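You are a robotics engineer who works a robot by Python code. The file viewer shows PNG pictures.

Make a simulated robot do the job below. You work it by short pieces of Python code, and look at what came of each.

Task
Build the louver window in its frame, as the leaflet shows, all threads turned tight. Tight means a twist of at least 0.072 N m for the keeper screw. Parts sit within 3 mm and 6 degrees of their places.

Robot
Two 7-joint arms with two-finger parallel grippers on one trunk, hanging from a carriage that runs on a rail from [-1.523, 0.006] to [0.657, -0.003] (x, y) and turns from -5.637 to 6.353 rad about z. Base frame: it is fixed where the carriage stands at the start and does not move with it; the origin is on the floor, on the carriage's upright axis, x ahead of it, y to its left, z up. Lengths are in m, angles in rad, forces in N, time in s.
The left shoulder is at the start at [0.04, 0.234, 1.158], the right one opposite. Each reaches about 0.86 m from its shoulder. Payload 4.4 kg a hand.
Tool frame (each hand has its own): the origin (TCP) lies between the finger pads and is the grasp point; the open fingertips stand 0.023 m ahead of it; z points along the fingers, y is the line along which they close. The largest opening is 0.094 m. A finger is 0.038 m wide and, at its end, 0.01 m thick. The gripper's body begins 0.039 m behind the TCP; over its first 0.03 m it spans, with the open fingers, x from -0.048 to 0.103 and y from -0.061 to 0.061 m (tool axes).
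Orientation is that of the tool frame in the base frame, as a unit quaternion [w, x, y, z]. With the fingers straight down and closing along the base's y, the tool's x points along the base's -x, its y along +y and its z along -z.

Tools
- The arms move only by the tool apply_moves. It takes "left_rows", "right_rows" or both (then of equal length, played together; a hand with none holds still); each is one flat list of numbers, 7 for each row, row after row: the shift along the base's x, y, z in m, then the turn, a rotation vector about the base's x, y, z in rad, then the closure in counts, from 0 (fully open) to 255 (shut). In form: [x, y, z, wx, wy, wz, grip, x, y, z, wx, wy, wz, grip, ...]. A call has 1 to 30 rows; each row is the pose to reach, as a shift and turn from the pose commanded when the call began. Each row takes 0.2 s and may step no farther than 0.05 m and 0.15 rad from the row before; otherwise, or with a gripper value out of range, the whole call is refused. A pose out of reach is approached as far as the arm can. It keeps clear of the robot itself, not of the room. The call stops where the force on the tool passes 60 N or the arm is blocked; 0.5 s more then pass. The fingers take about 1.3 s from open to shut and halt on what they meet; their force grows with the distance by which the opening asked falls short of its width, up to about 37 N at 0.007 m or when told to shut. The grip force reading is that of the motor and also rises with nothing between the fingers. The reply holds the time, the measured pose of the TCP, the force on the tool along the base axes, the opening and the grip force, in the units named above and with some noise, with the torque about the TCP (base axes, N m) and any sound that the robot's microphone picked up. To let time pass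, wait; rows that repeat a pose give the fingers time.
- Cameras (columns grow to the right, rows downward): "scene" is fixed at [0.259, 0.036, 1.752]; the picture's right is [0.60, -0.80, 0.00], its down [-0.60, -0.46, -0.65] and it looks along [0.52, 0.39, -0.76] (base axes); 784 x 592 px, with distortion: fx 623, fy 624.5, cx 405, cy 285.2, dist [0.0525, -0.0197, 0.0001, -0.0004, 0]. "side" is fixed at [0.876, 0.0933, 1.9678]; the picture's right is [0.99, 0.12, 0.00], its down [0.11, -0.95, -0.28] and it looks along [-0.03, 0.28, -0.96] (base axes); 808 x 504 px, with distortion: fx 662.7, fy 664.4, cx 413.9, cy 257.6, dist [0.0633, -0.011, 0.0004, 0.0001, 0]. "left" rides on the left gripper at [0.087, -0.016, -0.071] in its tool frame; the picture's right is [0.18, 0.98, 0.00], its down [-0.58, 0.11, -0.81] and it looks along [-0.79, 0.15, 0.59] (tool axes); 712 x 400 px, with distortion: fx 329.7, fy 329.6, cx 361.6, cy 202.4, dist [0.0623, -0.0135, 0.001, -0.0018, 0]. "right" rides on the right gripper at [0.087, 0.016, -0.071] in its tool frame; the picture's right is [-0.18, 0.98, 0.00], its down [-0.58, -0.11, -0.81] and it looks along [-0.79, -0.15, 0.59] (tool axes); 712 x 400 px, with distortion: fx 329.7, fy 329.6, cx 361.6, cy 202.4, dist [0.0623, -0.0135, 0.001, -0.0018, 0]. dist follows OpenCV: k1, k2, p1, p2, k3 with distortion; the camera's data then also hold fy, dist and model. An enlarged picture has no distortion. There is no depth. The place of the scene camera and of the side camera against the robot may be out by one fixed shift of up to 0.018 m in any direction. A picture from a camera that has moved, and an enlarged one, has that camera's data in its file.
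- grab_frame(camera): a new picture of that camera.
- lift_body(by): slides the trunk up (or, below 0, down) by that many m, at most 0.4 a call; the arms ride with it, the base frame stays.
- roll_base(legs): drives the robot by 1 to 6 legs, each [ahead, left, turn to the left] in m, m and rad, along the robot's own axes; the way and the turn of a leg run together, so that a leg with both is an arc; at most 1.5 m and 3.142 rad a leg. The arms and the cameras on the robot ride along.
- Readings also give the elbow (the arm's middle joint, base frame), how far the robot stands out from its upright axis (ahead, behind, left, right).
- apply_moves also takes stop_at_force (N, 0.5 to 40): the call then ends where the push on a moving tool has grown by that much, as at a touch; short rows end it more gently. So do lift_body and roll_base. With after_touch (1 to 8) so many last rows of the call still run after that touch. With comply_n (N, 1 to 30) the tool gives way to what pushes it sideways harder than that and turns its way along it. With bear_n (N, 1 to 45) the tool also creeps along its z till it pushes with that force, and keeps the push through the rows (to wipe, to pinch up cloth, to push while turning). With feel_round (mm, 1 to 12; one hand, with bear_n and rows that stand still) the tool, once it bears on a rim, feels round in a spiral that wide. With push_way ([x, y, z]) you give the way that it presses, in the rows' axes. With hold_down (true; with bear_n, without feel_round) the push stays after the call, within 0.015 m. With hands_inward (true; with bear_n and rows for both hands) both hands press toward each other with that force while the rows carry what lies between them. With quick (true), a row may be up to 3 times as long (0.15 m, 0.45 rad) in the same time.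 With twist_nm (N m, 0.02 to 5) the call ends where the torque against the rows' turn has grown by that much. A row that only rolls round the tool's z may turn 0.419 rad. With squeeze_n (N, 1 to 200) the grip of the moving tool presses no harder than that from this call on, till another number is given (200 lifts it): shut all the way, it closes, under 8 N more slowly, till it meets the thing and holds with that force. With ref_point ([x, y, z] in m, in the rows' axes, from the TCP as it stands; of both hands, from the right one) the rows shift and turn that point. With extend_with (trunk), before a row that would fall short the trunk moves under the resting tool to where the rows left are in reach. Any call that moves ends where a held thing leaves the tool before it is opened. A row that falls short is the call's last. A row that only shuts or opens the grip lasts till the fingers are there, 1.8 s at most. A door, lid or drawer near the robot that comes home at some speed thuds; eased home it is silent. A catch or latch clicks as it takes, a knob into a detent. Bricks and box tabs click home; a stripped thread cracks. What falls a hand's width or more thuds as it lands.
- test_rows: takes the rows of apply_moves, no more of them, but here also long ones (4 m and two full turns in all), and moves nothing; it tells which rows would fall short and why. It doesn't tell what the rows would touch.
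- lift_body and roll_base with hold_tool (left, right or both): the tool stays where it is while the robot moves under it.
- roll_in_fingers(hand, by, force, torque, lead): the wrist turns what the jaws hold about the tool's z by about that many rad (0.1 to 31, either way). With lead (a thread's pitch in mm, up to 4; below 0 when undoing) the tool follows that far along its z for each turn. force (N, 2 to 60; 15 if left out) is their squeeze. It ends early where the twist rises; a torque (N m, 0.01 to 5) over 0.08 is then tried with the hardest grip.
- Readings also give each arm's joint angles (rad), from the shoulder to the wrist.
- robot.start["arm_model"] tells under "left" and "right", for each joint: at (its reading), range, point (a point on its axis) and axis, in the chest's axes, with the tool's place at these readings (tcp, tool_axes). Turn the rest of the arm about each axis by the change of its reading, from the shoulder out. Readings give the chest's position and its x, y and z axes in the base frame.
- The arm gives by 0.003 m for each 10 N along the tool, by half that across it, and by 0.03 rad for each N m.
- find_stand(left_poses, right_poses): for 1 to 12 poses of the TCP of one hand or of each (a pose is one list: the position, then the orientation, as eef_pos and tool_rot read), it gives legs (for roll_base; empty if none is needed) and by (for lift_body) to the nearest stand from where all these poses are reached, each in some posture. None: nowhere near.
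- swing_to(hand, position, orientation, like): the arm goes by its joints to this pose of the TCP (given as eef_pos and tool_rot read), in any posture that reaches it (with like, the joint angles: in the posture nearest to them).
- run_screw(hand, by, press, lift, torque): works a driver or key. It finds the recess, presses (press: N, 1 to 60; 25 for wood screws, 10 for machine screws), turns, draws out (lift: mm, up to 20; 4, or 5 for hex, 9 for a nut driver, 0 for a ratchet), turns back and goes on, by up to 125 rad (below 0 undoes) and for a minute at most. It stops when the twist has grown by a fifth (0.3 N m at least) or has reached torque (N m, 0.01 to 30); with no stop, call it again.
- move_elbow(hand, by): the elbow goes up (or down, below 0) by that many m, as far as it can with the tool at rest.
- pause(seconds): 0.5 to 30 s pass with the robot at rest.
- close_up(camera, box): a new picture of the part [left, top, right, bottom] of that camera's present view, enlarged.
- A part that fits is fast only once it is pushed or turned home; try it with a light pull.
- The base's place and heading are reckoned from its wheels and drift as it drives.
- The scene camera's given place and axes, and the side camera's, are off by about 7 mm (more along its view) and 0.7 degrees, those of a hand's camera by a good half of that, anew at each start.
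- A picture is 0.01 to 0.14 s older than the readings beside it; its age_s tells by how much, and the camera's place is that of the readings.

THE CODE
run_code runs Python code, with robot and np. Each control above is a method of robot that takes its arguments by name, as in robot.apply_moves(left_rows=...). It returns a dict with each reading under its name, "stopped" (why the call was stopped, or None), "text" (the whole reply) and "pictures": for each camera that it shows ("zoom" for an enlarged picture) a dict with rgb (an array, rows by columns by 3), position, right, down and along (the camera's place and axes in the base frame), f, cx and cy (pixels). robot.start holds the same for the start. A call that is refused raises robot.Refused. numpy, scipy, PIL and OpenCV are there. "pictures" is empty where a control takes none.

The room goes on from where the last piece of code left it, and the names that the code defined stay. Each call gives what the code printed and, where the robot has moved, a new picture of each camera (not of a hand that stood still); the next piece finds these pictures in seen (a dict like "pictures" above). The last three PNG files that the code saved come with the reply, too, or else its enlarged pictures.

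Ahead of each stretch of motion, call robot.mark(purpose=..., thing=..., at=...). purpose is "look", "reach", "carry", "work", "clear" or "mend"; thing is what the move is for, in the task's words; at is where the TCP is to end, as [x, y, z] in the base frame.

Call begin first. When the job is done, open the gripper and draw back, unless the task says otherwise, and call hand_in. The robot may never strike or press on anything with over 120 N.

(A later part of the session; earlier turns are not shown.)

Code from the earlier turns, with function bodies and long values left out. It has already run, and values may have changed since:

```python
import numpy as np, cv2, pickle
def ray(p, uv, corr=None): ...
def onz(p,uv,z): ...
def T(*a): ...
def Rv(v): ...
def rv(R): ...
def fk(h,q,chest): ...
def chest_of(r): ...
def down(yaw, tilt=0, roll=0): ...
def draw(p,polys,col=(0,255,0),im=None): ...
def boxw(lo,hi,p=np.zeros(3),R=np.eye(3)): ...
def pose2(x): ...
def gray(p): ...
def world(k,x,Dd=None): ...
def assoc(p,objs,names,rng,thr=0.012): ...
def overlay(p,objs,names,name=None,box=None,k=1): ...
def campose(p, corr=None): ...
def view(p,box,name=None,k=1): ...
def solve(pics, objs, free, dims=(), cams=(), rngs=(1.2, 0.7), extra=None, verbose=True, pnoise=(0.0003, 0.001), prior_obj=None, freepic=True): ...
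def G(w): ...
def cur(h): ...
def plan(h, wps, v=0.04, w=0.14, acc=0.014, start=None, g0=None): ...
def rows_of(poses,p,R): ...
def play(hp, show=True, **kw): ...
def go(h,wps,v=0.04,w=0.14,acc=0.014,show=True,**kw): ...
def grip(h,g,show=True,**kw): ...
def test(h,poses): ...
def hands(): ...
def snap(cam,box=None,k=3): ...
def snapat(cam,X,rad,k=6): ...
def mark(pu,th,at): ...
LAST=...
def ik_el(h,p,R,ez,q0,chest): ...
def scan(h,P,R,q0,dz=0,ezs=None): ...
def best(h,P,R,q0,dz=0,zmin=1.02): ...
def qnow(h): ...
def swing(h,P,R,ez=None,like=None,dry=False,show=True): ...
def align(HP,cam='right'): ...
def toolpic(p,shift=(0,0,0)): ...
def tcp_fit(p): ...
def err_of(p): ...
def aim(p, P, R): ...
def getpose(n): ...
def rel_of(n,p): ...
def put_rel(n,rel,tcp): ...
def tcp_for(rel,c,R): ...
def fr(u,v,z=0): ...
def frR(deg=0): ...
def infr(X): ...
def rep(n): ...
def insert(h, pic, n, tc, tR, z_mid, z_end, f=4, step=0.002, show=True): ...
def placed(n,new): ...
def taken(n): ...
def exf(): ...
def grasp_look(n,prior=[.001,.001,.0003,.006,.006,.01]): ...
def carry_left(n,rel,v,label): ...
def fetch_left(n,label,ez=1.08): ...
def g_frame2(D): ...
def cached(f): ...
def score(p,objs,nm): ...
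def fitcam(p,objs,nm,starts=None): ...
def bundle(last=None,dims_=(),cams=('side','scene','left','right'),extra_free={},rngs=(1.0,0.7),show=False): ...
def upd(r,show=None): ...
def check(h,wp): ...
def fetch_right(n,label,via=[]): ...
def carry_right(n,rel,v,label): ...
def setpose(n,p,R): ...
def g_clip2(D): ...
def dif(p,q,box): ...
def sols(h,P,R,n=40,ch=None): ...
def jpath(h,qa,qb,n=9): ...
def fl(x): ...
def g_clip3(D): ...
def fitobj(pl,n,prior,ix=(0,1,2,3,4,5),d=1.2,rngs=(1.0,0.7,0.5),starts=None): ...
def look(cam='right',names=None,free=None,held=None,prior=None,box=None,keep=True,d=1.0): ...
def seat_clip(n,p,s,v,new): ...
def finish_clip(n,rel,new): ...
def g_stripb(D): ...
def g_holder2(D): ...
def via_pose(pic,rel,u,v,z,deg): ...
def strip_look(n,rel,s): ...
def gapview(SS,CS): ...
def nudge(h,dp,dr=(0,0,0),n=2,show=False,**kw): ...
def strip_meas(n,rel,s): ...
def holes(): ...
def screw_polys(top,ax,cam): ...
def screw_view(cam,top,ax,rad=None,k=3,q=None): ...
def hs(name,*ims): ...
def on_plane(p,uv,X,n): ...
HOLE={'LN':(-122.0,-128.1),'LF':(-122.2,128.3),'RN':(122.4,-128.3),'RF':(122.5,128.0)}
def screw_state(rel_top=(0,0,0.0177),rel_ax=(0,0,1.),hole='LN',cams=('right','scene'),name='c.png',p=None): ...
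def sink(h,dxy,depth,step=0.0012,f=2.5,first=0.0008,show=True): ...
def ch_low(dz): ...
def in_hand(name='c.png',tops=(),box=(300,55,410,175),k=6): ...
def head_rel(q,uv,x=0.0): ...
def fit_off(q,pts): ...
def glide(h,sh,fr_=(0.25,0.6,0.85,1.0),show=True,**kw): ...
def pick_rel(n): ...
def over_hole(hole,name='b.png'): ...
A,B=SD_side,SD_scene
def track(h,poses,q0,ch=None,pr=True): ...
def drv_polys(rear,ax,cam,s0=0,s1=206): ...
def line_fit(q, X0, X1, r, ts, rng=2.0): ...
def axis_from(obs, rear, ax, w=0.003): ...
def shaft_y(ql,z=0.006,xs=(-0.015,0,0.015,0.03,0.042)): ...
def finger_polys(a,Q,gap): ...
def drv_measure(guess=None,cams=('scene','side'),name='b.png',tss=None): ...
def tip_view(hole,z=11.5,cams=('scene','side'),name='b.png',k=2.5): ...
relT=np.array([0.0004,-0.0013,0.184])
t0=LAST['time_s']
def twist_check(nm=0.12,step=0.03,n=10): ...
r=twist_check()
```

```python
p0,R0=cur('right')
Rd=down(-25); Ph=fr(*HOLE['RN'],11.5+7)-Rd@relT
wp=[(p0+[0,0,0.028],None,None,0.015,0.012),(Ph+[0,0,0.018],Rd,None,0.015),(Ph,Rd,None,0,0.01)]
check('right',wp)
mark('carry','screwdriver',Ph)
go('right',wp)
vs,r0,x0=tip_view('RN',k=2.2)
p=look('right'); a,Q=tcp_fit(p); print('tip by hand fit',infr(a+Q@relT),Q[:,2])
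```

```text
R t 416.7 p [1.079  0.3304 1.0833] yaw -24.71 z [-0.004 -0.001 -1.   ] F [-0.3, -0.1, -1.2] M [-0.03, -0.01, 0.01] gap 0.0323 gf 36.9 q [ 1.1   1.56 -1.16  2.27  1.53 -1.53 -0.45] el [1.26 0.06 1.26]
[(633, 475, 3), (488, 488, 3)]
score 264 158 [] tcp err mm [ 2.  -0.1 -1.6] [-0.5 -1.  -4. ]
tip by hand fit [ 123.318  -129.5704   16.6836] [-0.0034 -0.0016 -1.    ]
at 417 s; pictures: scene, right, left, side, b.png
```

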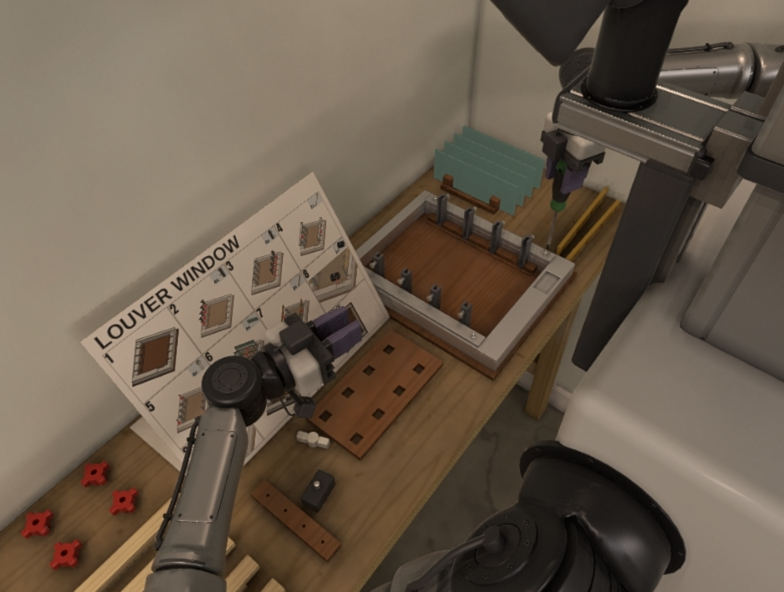

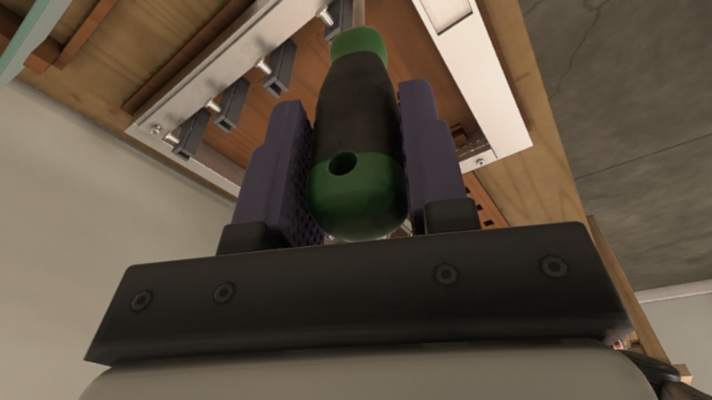

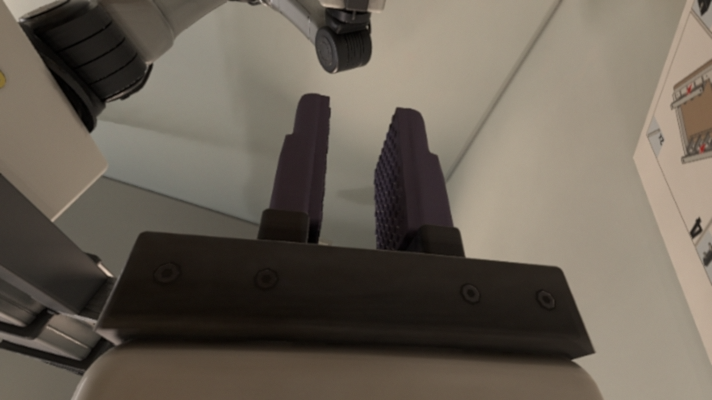

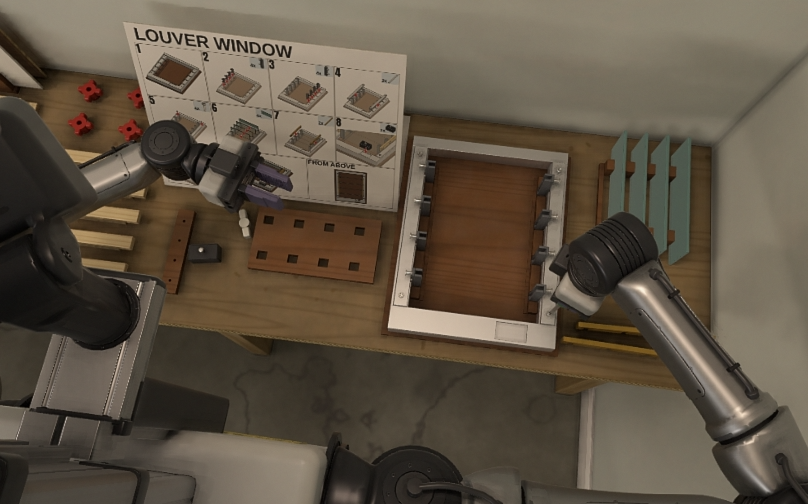

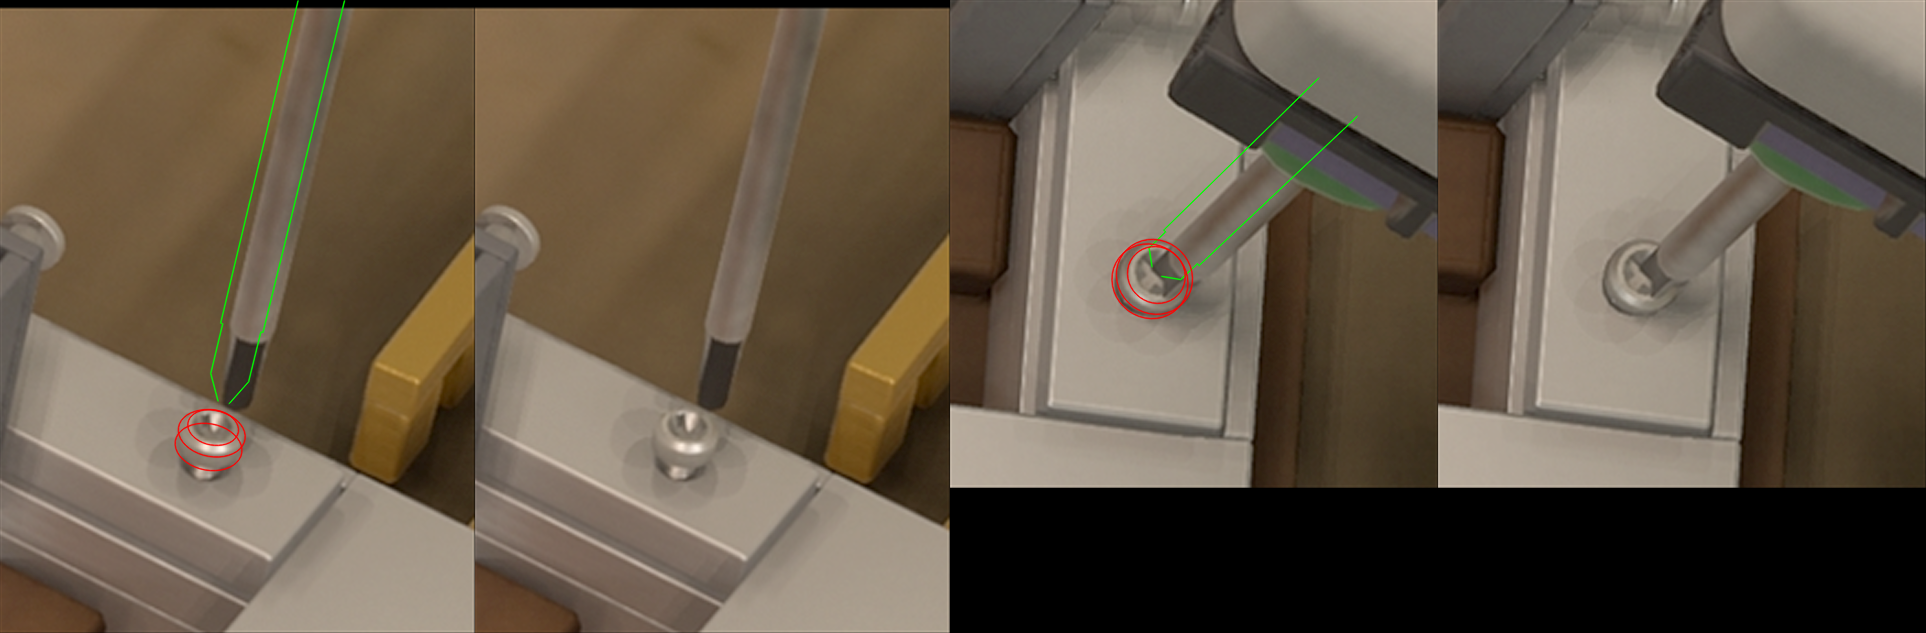

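```python
t1=T(vs[0],(235,407),vs[1],(1162-950,284)); print(infr(t1[0]),t1[1],'rel',(t1[0]-a)@Q*1e3)
h1=T(vs[0],(212,427),vs[1],(1155-950,272)); print('head',infr(h1[0]),h1[1])
d=fr(*HOLE['RN'],11.5)-t1[0]; d[2]=0; print(d*1e3)
assert np.linalg.norm(d)<0.004
nudge('right',d*0.85,n=1,show=True)
vs,r0,x0=tip_view('RN',k=2.2,name='a.png')
mark('work','keeper screw',cur('right')[0]-[0,0,0.012])
t0=LAST['time_s']
r=robot.run_screw(hand='right',by=60,press=10,lift=4,torque=0.15); upd(r,'right'); print(LAST['time_s']-t0)
vs,r0,x0=tip_view('RN',z=7.9,k=2.2)
```

```text
[ 122.1564 -130.838    17.3996] [0.0001 0.0001] rel [ -0.1288   0.3386 183.2899]
head [ 122.272  -128.1363   11.5625] [0.0001 0.0001]
[0.2565 2.5367 0.    ]
R t 417.3 p [1.0797 0.3326 1.0821] yaw -24.82 z [-0.003 -0.003 -1.   ] F [0.4, 0.5, -0.2] M [-0.02, 0.02, 0.02] gap 0.0323 gf 37.3 q [ 1.1   1.55 -1.16  2.26  1.53 -1.54 -0.45] el [1.26 0.06 1.26]
[(633, 475, 3), (488, 488, 3)]
R t 479.8 p [1.0795 0.3337 1.0775] yaw -172.55 z [ 0.004  0.    -1.   ] F [-0.4, 0.4, -1.0] M [-0.02, -0.01, 0.01] gap 0.0323 gf 36.8 q [ 0.5   1.54 -0.56  2.27  1.51 -1.55  2.13] el [1.26 0.06 1.25]
  stopped: None {'turned': 16.965}
62.5
[(620, 462, 3), (488, 488, 3)]
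at 480 s; pictures: scene, right, side, a.png, b.png
```

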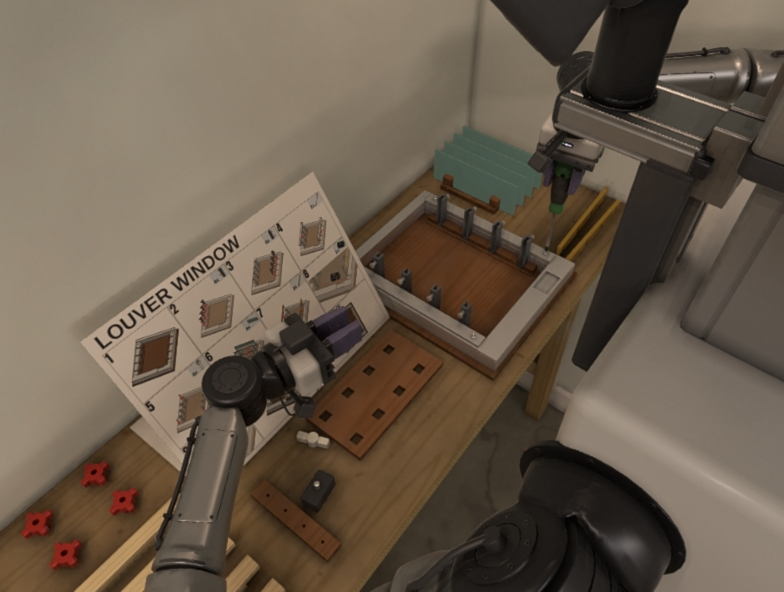

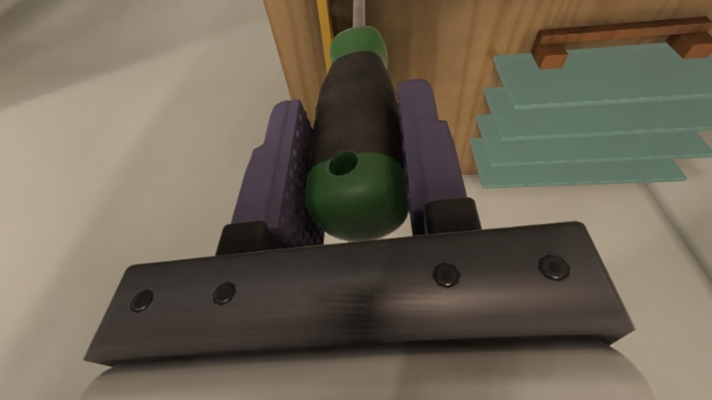

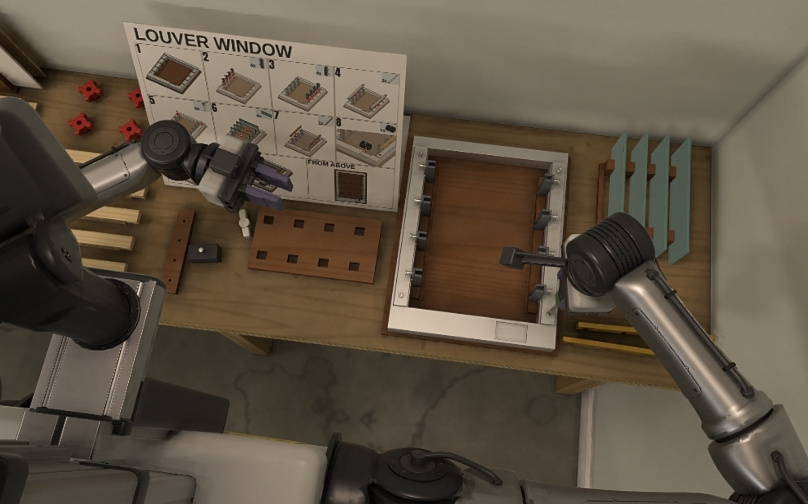

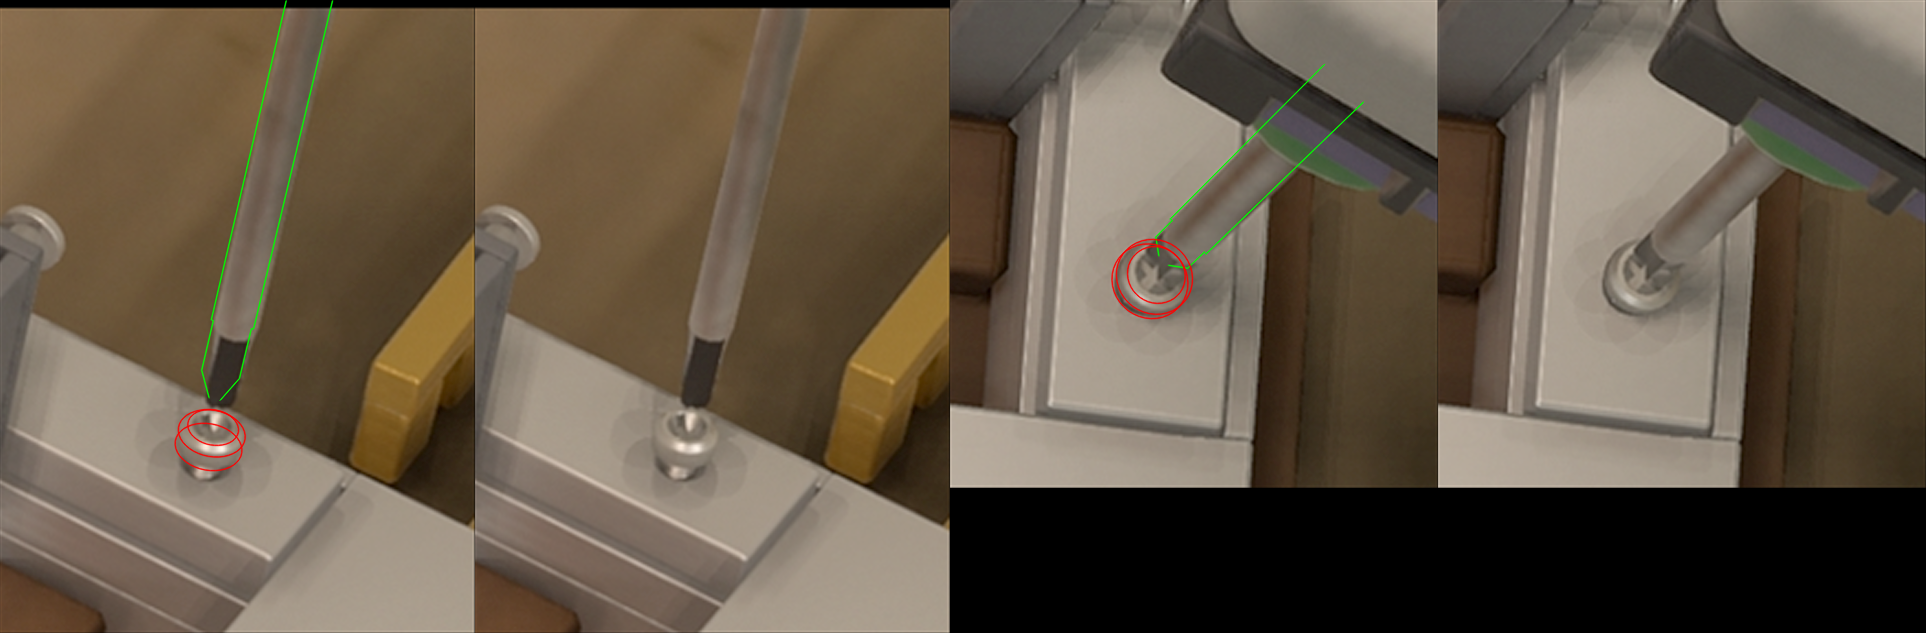

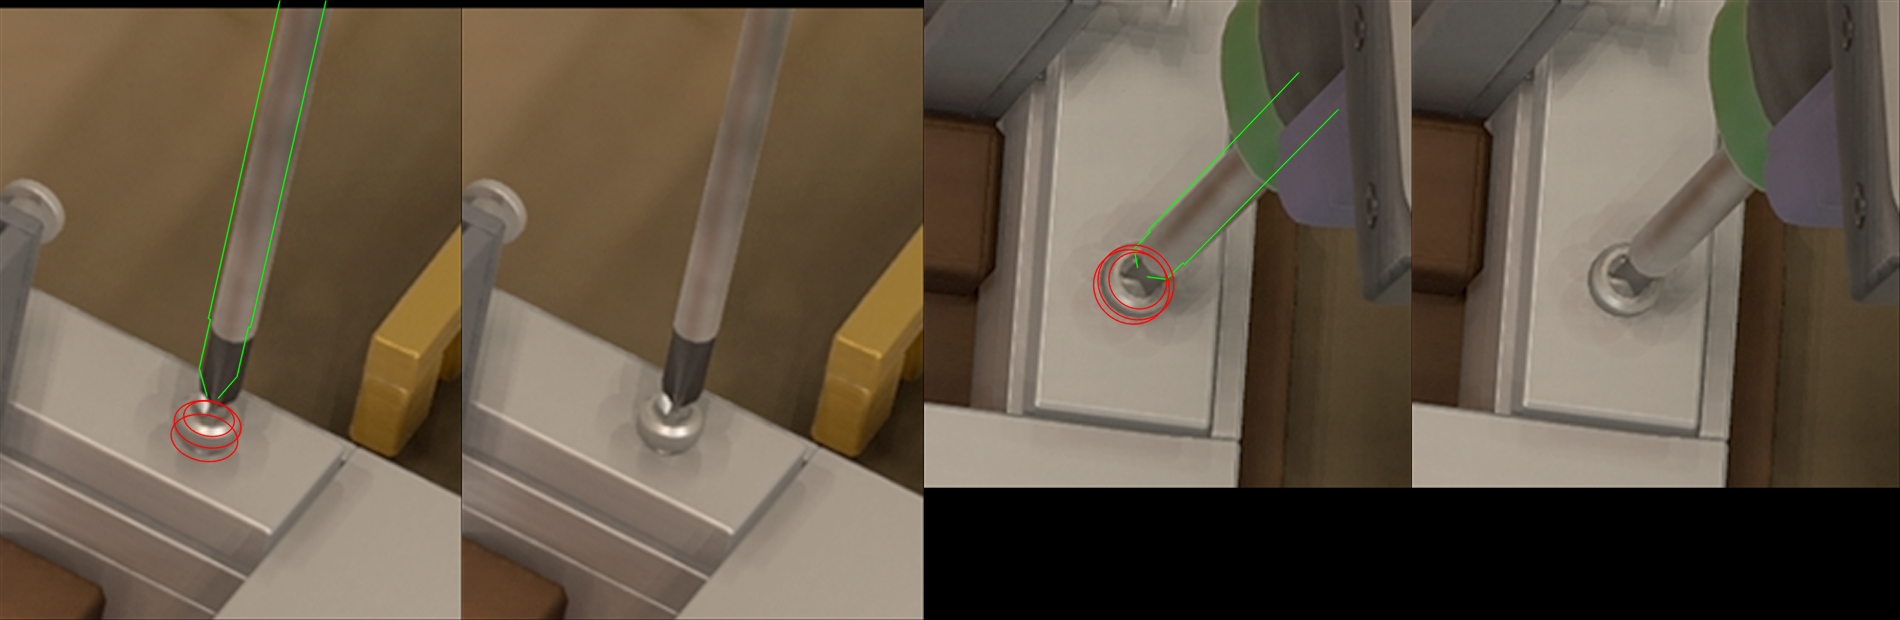

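```python
t0=LAST['time_s']
r=robot.run_screw(hand='right',by=60,press=10,lift=4,torque=0.15); upd(r,'right'); print(LAST['time_s']-t0)
vs,r0,x0=tip_view('RN',z=7.9,k=2.2)
```

```text
R t 515.3 p [1.0801 0.3332 1.0716] yaw -48.67 z [ 0.006  0.004 -1.   ] F [-0.1, 0.0, -0.6] M [0.0, 0.07, -0.01] gap 0.0319 gf 36.4 q [ 0.38  1.53 -0.45  2.26  1.49 -1.54 -0.03] el [1.26 0.06 1.25]
  stopped: the twist has grown {'turned': 10.664}
35.49999999999994
[(620, 462, 3), (488, 488, 3)]
at 515 s; pictures: scene, right, left, side, b.png
```

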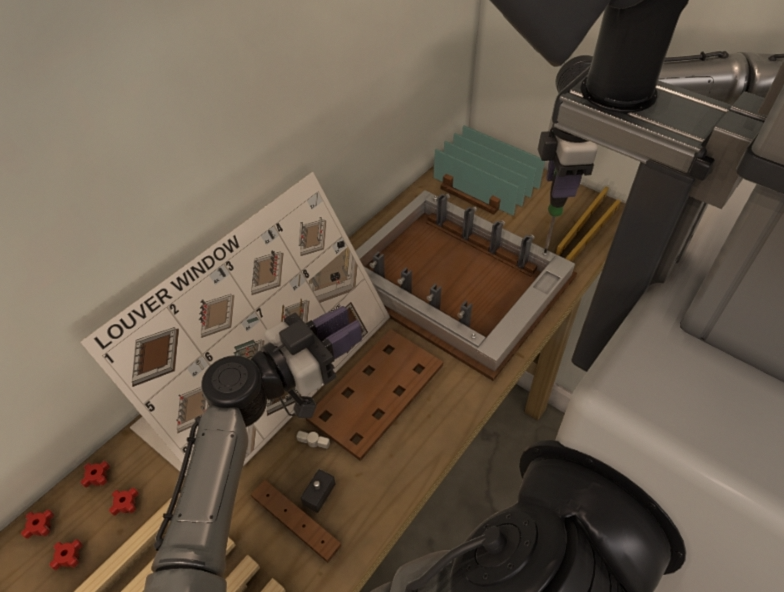

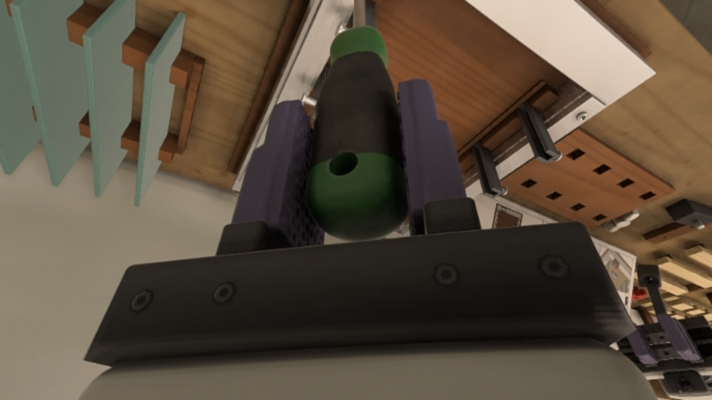

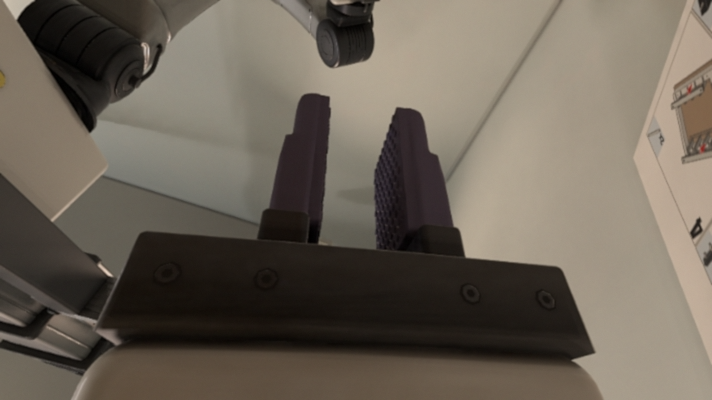

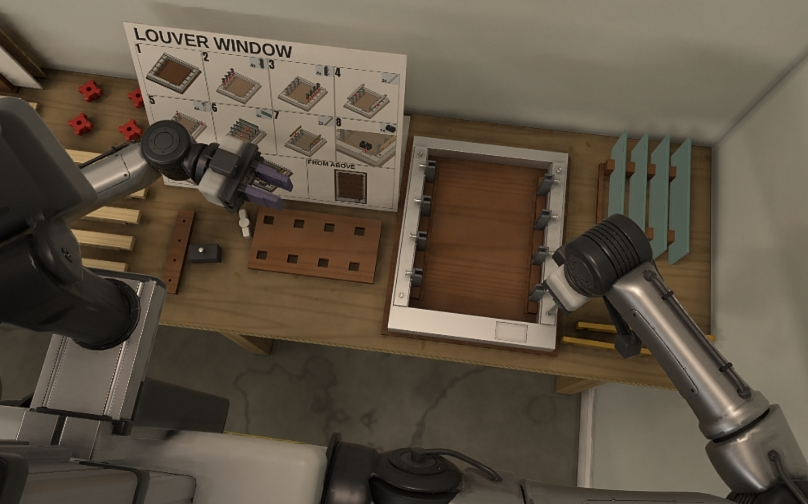

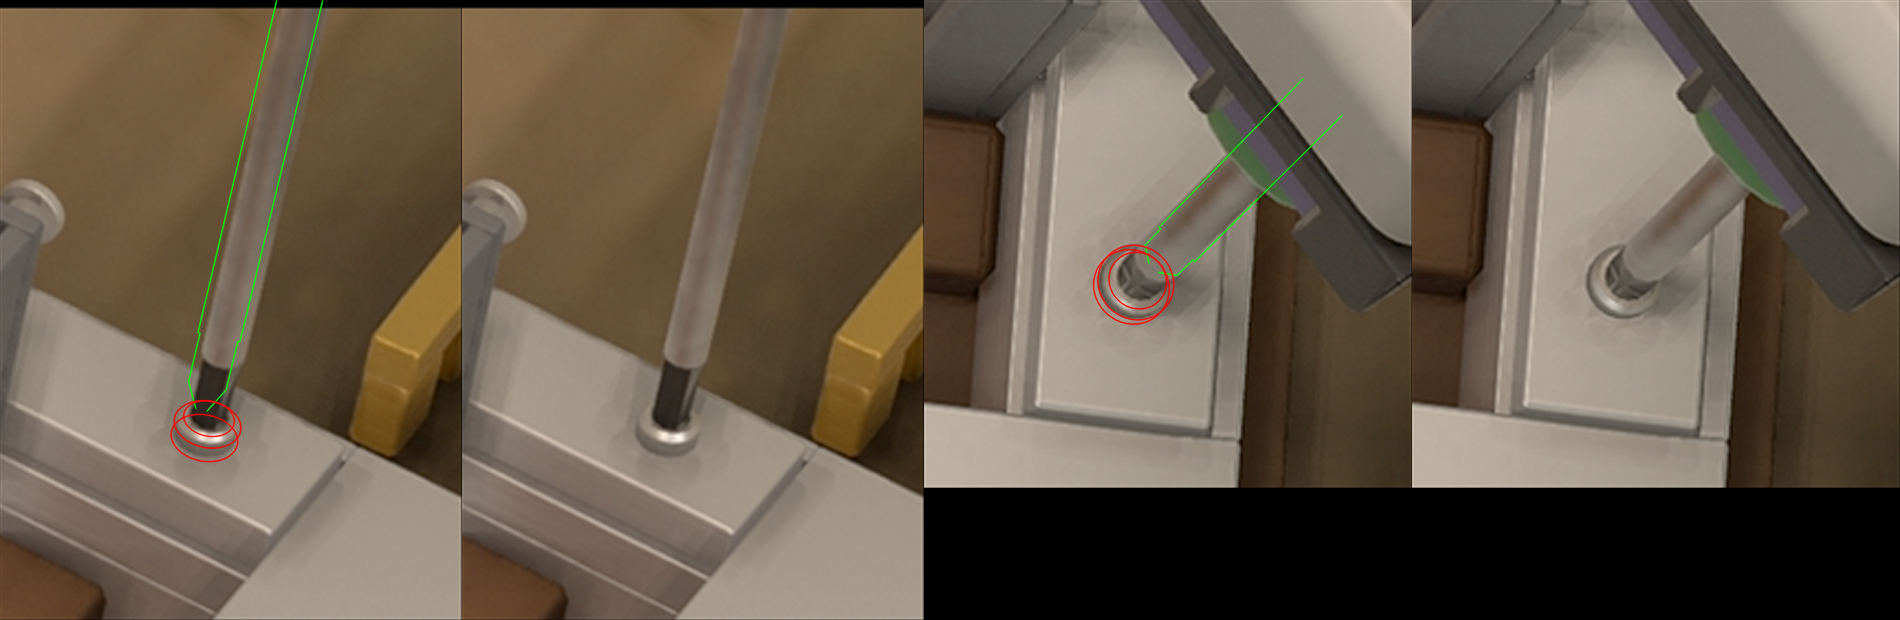

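```python
def vline(obs):
    M=[];b=[]
    for q,uv in obs:
        c,d=ray(q,uv); n=np.array([-d[1],d[0]]); n/=np.linalg.norm(n); M.append(n); b.append(n@c[:2])
    return np.linalg.lstsq(np.array(M),np.array(b),rcond=None)[0]
print('wall corner',vline([(A,(950,50)),(A,(880,122)),(B,(298,15)),(B,(293,70))]),'bench corner',onz(A,(825,174),0.8393),onz(A,(5,78),0.8393))
q1=snap('side',[390,40,425,75],6); q2=snap('scene',[296,155,331,190],6); q3=snap('side',[380,190,415,225],6); q4=snap('scene',[372,305,407,340],6)
hs('b.png',*[view(q,[0,0,210,210],None,2)['rgb'] for q in(q1,q2,q3,q4)])
for hole in('RF','LF'):
    P=fr(*HOLE[hole],8)+[0,0,0.184]
    for ez in(1.1,1.2,1.3,1.4):
        q,er=ik_el('right',P,down(-60),ez,qnow('right'),chest_of(LAST)); print(hole,ez,q.round(2),'%.3f'%er,'el',fk('right',q,chest_of(LAST))[2][3].round(2),'yaw at q7=0: %.0f'%(-60+np.degrees(q[6])))
```

```text
wall corner [1.3653 0.6905] bench corner [1.3638 0.6896 0.8393] [1.1095 0.691  0.8393]
RF 1.1 [ 0.92  0.64 -0.39  1.34  0.81 -2.06 -0.36] 0.000 el [1.11 0.29 1.1 ] yaw at q7=0: -81
RF 1.2 [ 1.28  0.9  -1.16  1.34  1.35 -1.7  -0.16] 0.000 el [1.17 0.28 1.2 ] yaw at q7=0: -69
RF 1.3 [ 1.77  0.9  -1.98  1.34  1.75 -1.35 -0.15] 0.000 el [1.17 0.28 1.3 ] yaw at q7=0: -69
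RF 1.4 [ 2.12  0.63 -2.77  1.34  2.33 -0.97 -0.36] 0.000 el [1.11 0.31 1.4 ] yaw at q7=0: -81
LF 1.1 [ 1.03  0.37 -0.74  1.48  0.94 -2.05  0.19] 0.000 el [1.01 0.35 1.1 ] yaw at q7=0: -49
LF 1.2 [ 1.36  0.55 -1.31  1.48  1.38 -1.7   0.35] 0.000 el [1.07 0.36 1.2 ] yaw at q7=0: -40
LF 1.3 [ 1.71  0.54 -1.87  1.48  1.71 -1.36  0.36] 0.000 el [1.06 0.36 1.3 ] yaw at q7=0: -39
LF 1.4 [ 2.03  0.35 -2.45  1.48  2.17 -0.99  0.2 ] 0.000 el [1.   0.36 1.4 ] yaw at q7=0: -48
at 515 s; pictures: b.png
```

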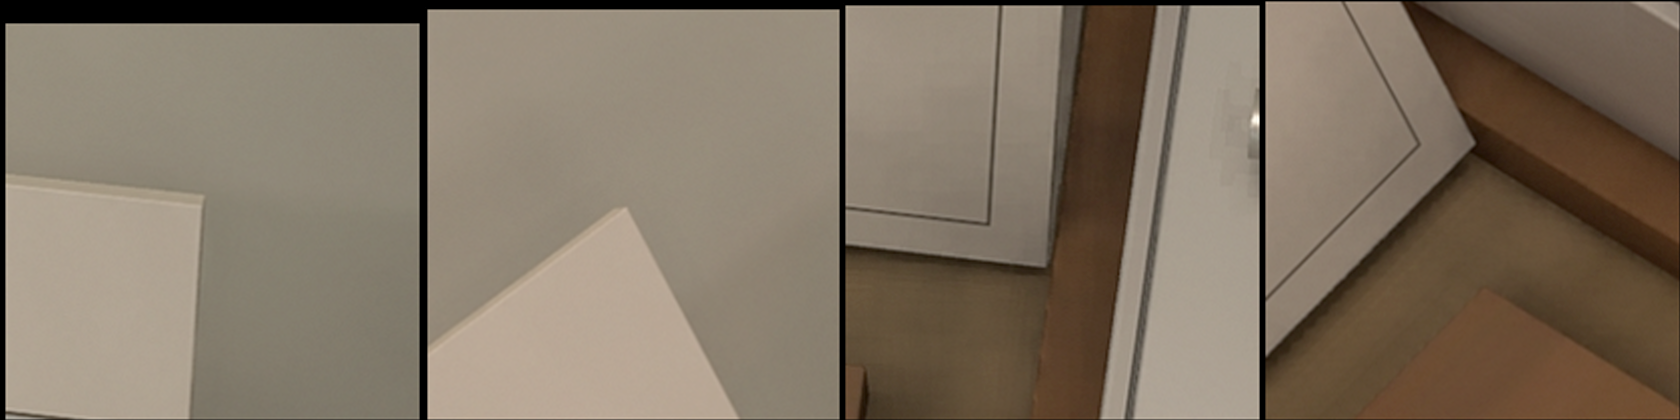

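```python
LT=T(q1,(203/2,198/2),q2,((626-420)/2,208/2)); LB=T(q3,((1048-840)/2,267/2),q4,((1475-1260)/2,144/2)); print(LT,LB)
a,Q=cur('right'); al=np.array([-0.79,-0.15,0.59]); rt_=np.array([-0.18,0.98,0]); dn=np.array([-0.58,-0.11,-0.81]); Rc=np.stack([rt_,dn,al],1); c0=np.array([0.087,0.016,-0.071])
q=snapat('side',a+Q@c0,30); v=view(q,[0,0,q['rgb'].shape[1],q['rgb'].shape[0]],None,2)
lo_,hi_=[-0.0125,-0.0125,-0.024],[0.0125,0.0125,-0.001]
hs('b.png',draw(v,boxw(lo_,hi_,a+Q@c0,Q@Rc)),v['rgb'])
CB=np.array([c0+Rc@[x,y,z] for x in(lo_[0],hi_[0]) for y in(lo_[1],hi_[1]) for z in(lo_[2],hi_[2])]); print(CB.round(4),np.hypot(CB[:,0],CB[:,1]).round(4))
```

```text
(array([0.8078, 0.6438, 1.1045]), array([0.0005, 0.0005])) (array([0.8079, 0.4933, 0.8441]), array([0.0001, 0.0001]))
[[ 0.1155  0.0087 -0.075 ]
 [ 0.0973  0.0053 -0.0615]
 [ 0.101   0.006  -0.0953]
 [ 0.0828  0.0025 -0.0817]
 [ 0.111   0.0332 -0.075 ]
 [ 0.0928  0.0298 -0.0615]
 [ 0.0965  0.0305 -0.0953]
 [ 0.0783  0.027  -0.0817]] [0.1158 0.0974 0.1011 0.0828 0.1158 0.0975 0.1012 0.0828]
at 515 s; pictures: b.png
```

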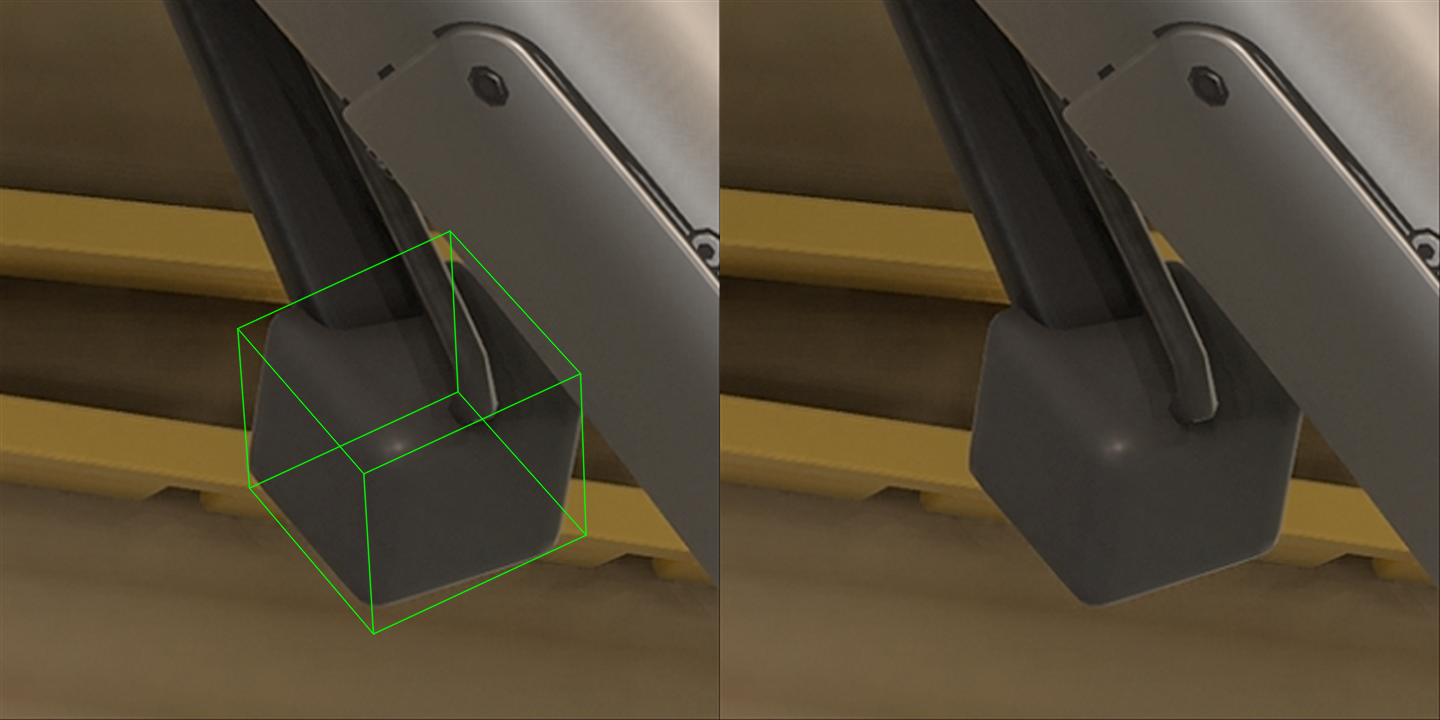

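```python
def leanR(deg,az,yaw):
    d=np.array([np.cos(np.radians(az)),np.sin(np.radians(az)),0]); return Rv(np.cross([0,0,1.],d)*np.radians(deg))@down(yaw)
relT=np.array([0.0,0.0003,0.1835]); RELD=(np.array([0,0,-0.0225]),(relT-np.array([0,0,-0.0225]))/0.206)
p0,R0=cur('right')
Rd=leanR(2.5,-90,-45); print(Rd[:,2]); Ph=fr(*HOLE['RF'],11.5+7.5)-Rd@relT
wp=[(p0+[0.002,0,0.055],None,None,0.025,0.015),(Ph+[0.002,0,0.045],Rd,None,0.025),(Ph,Rd,None,0,0.012)]
check('right',wp)
mark('carry','screwdriver',Ph)
go('right',wp)
vs,r0,x0=tip_view('RF',k=2.2)
p=look('right'); a,Q=tcp_fit(p); print('tip by hand fit',infr(a+Q@relT),Q[:,2])
```

```text
[-0.      0.0436 -0.999 ]
R t 518.7 p [1.0823 0.5801 1.0825] yaw -44.80 z [-0.004  0.038 -0.999] F [0.7, 0.0, -1.0] M [0.02, 0.01, 0.02] gap 0.0319 gf 37.0 q [ 1.18  0.9  -0.97  1.41  1.27 -1.76 -0.42] el [1.17 0.27 1.18]
[(620, 422, 3), (554, 488, 3)]
score 141 66 [] tcp err mm [ 0.3 -0.5 -0.8] [ 0.1 -1.1 -2.9]
tip by hand fit [122.6319 125.826   17.3484] [-0.0025  0.0384 -0.9993]
at 519 s; pictures: scene, right, side, b.png
```

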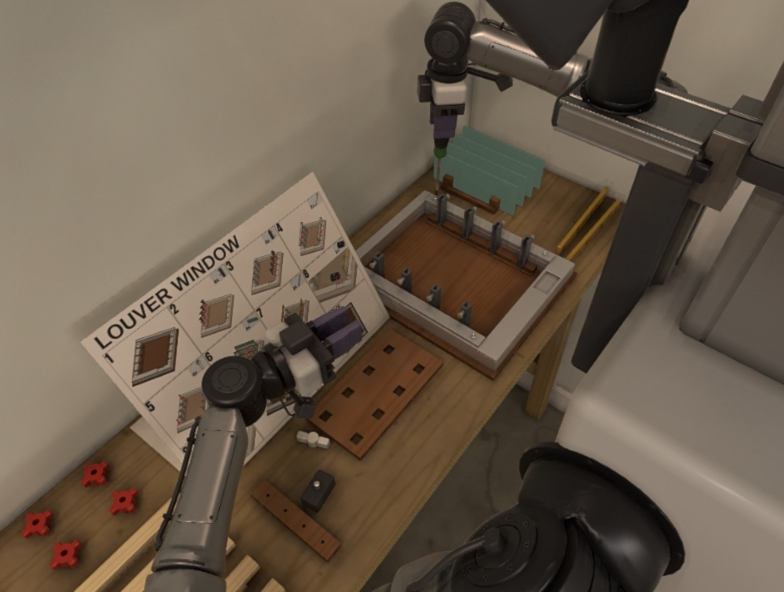

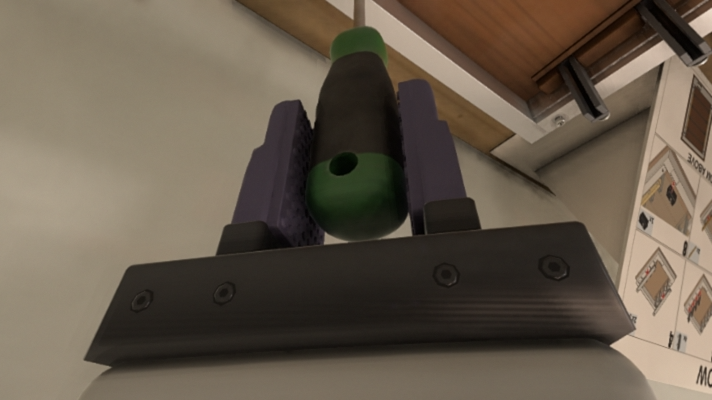

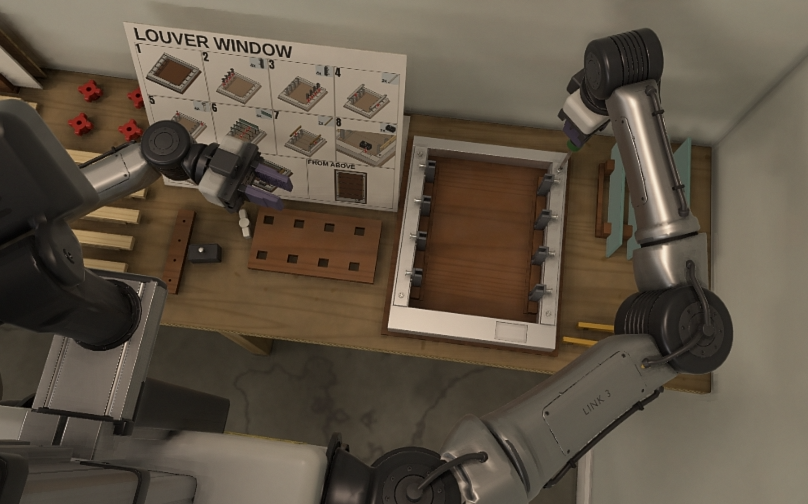

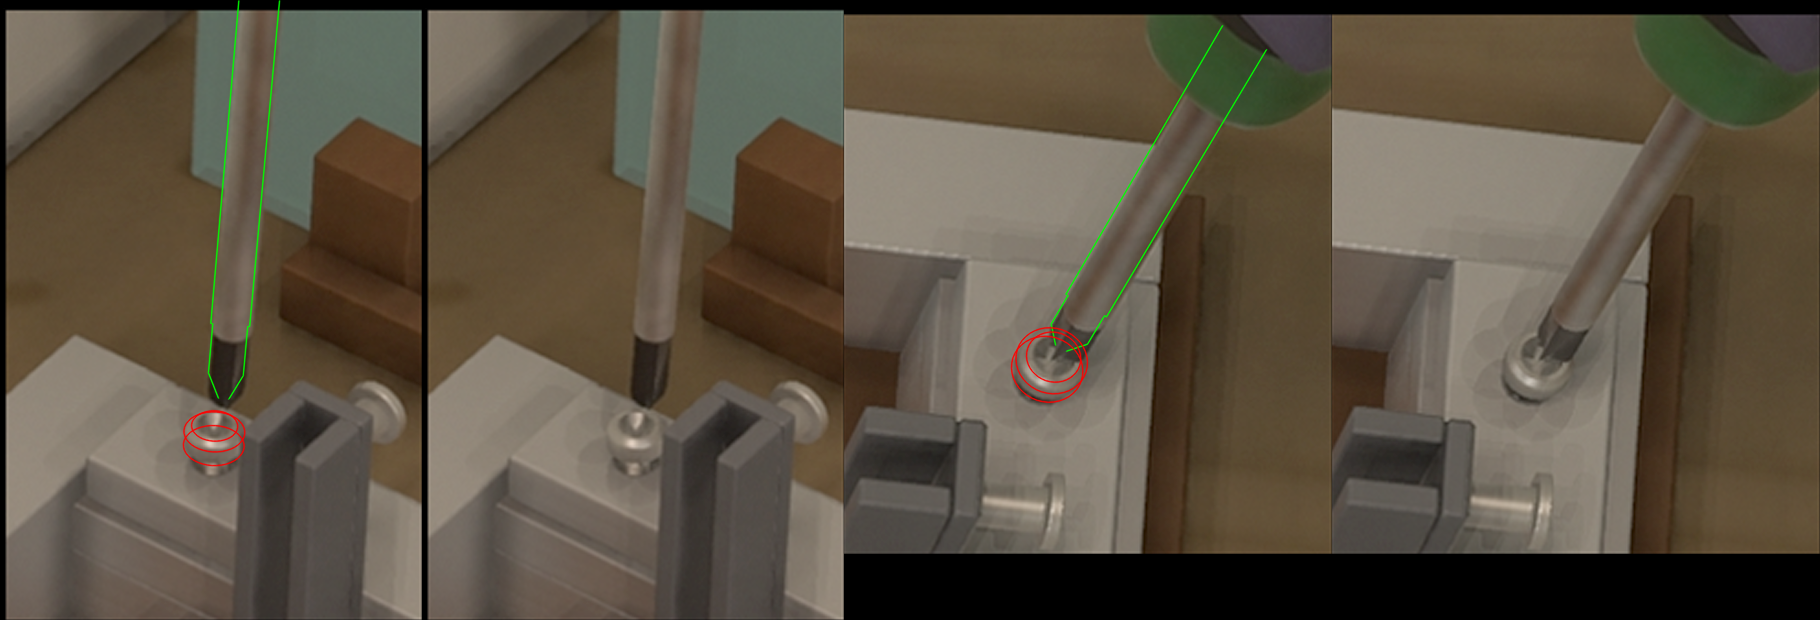

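```python
t1=T(vs[0],(223,408),vs[1],(1058-844,358)); print(infr(t1[0]),t1[1],'rel',(t1[0]-a)@Q*1e3)
h1=fr(*HOLE['RF'],11.5); land=t1[0]+Q[:,2]*(t1[0][2]-h1[2]); d=h1-land; d[2]=0; print(d*1e3)
assert np.linalg.norm(d)<0.004
nudge('right',d*0.9,n=1,show=True)
vs,r0,x0=tip_view('RF',k=2.2,name='a.png')
mark('work','keeper screw',cur('right')[0]-[0,0,0.012])
t0=LAST['time_s']
r=robot.run_screw(hand='right',by=60,press=10,lift=4,torque=0.15); upd(r,'right'); print(LAST['time_s']-t0)
vs,r0,x0=tip_view('RF',z=7.9,k=2.2)
```

```text
[122.271  126.0523  16.0371] [0.0003 0.0003] rel [ -0.3777   0.4265 184.82  ]
[0.2503 1.7722 0.    ]
R t 519.4 p [1.0815 0.5827 1.0824] yaw -44.90 z [-0.004  0.038 -0.999] F [-0.4, -0.5, -0.7] M [0.0, 0.04, -0.02] gap 0.0319 gf 36.9 q [ 1.18  0.9  -0.97  1.4   1.27 -1.76 -0.42] el [1.17 0.27 1.18]
[(620, 422, 3), (554, 488, 3)]
R t 577.3 p [1.0829 0.5785 1.0782] yaw 161.13 z [ 0.003  0.044 -0.999] F [0.0, 0.8, -0.7] M [0.01, 0.01, -0.01] gap 0.0319 gf 37.0 q [ 1.    0.81 -0.66  1.42  1.07 -1.9   2.21] el [1.15 0.27 1.13]
  stopped: None {'turned': 14.626}
57.89999999999998
[(620, 422, 3), (554, 501, 3)]
at 577 s; pictures: scene, right, side, a.png, b.png
```

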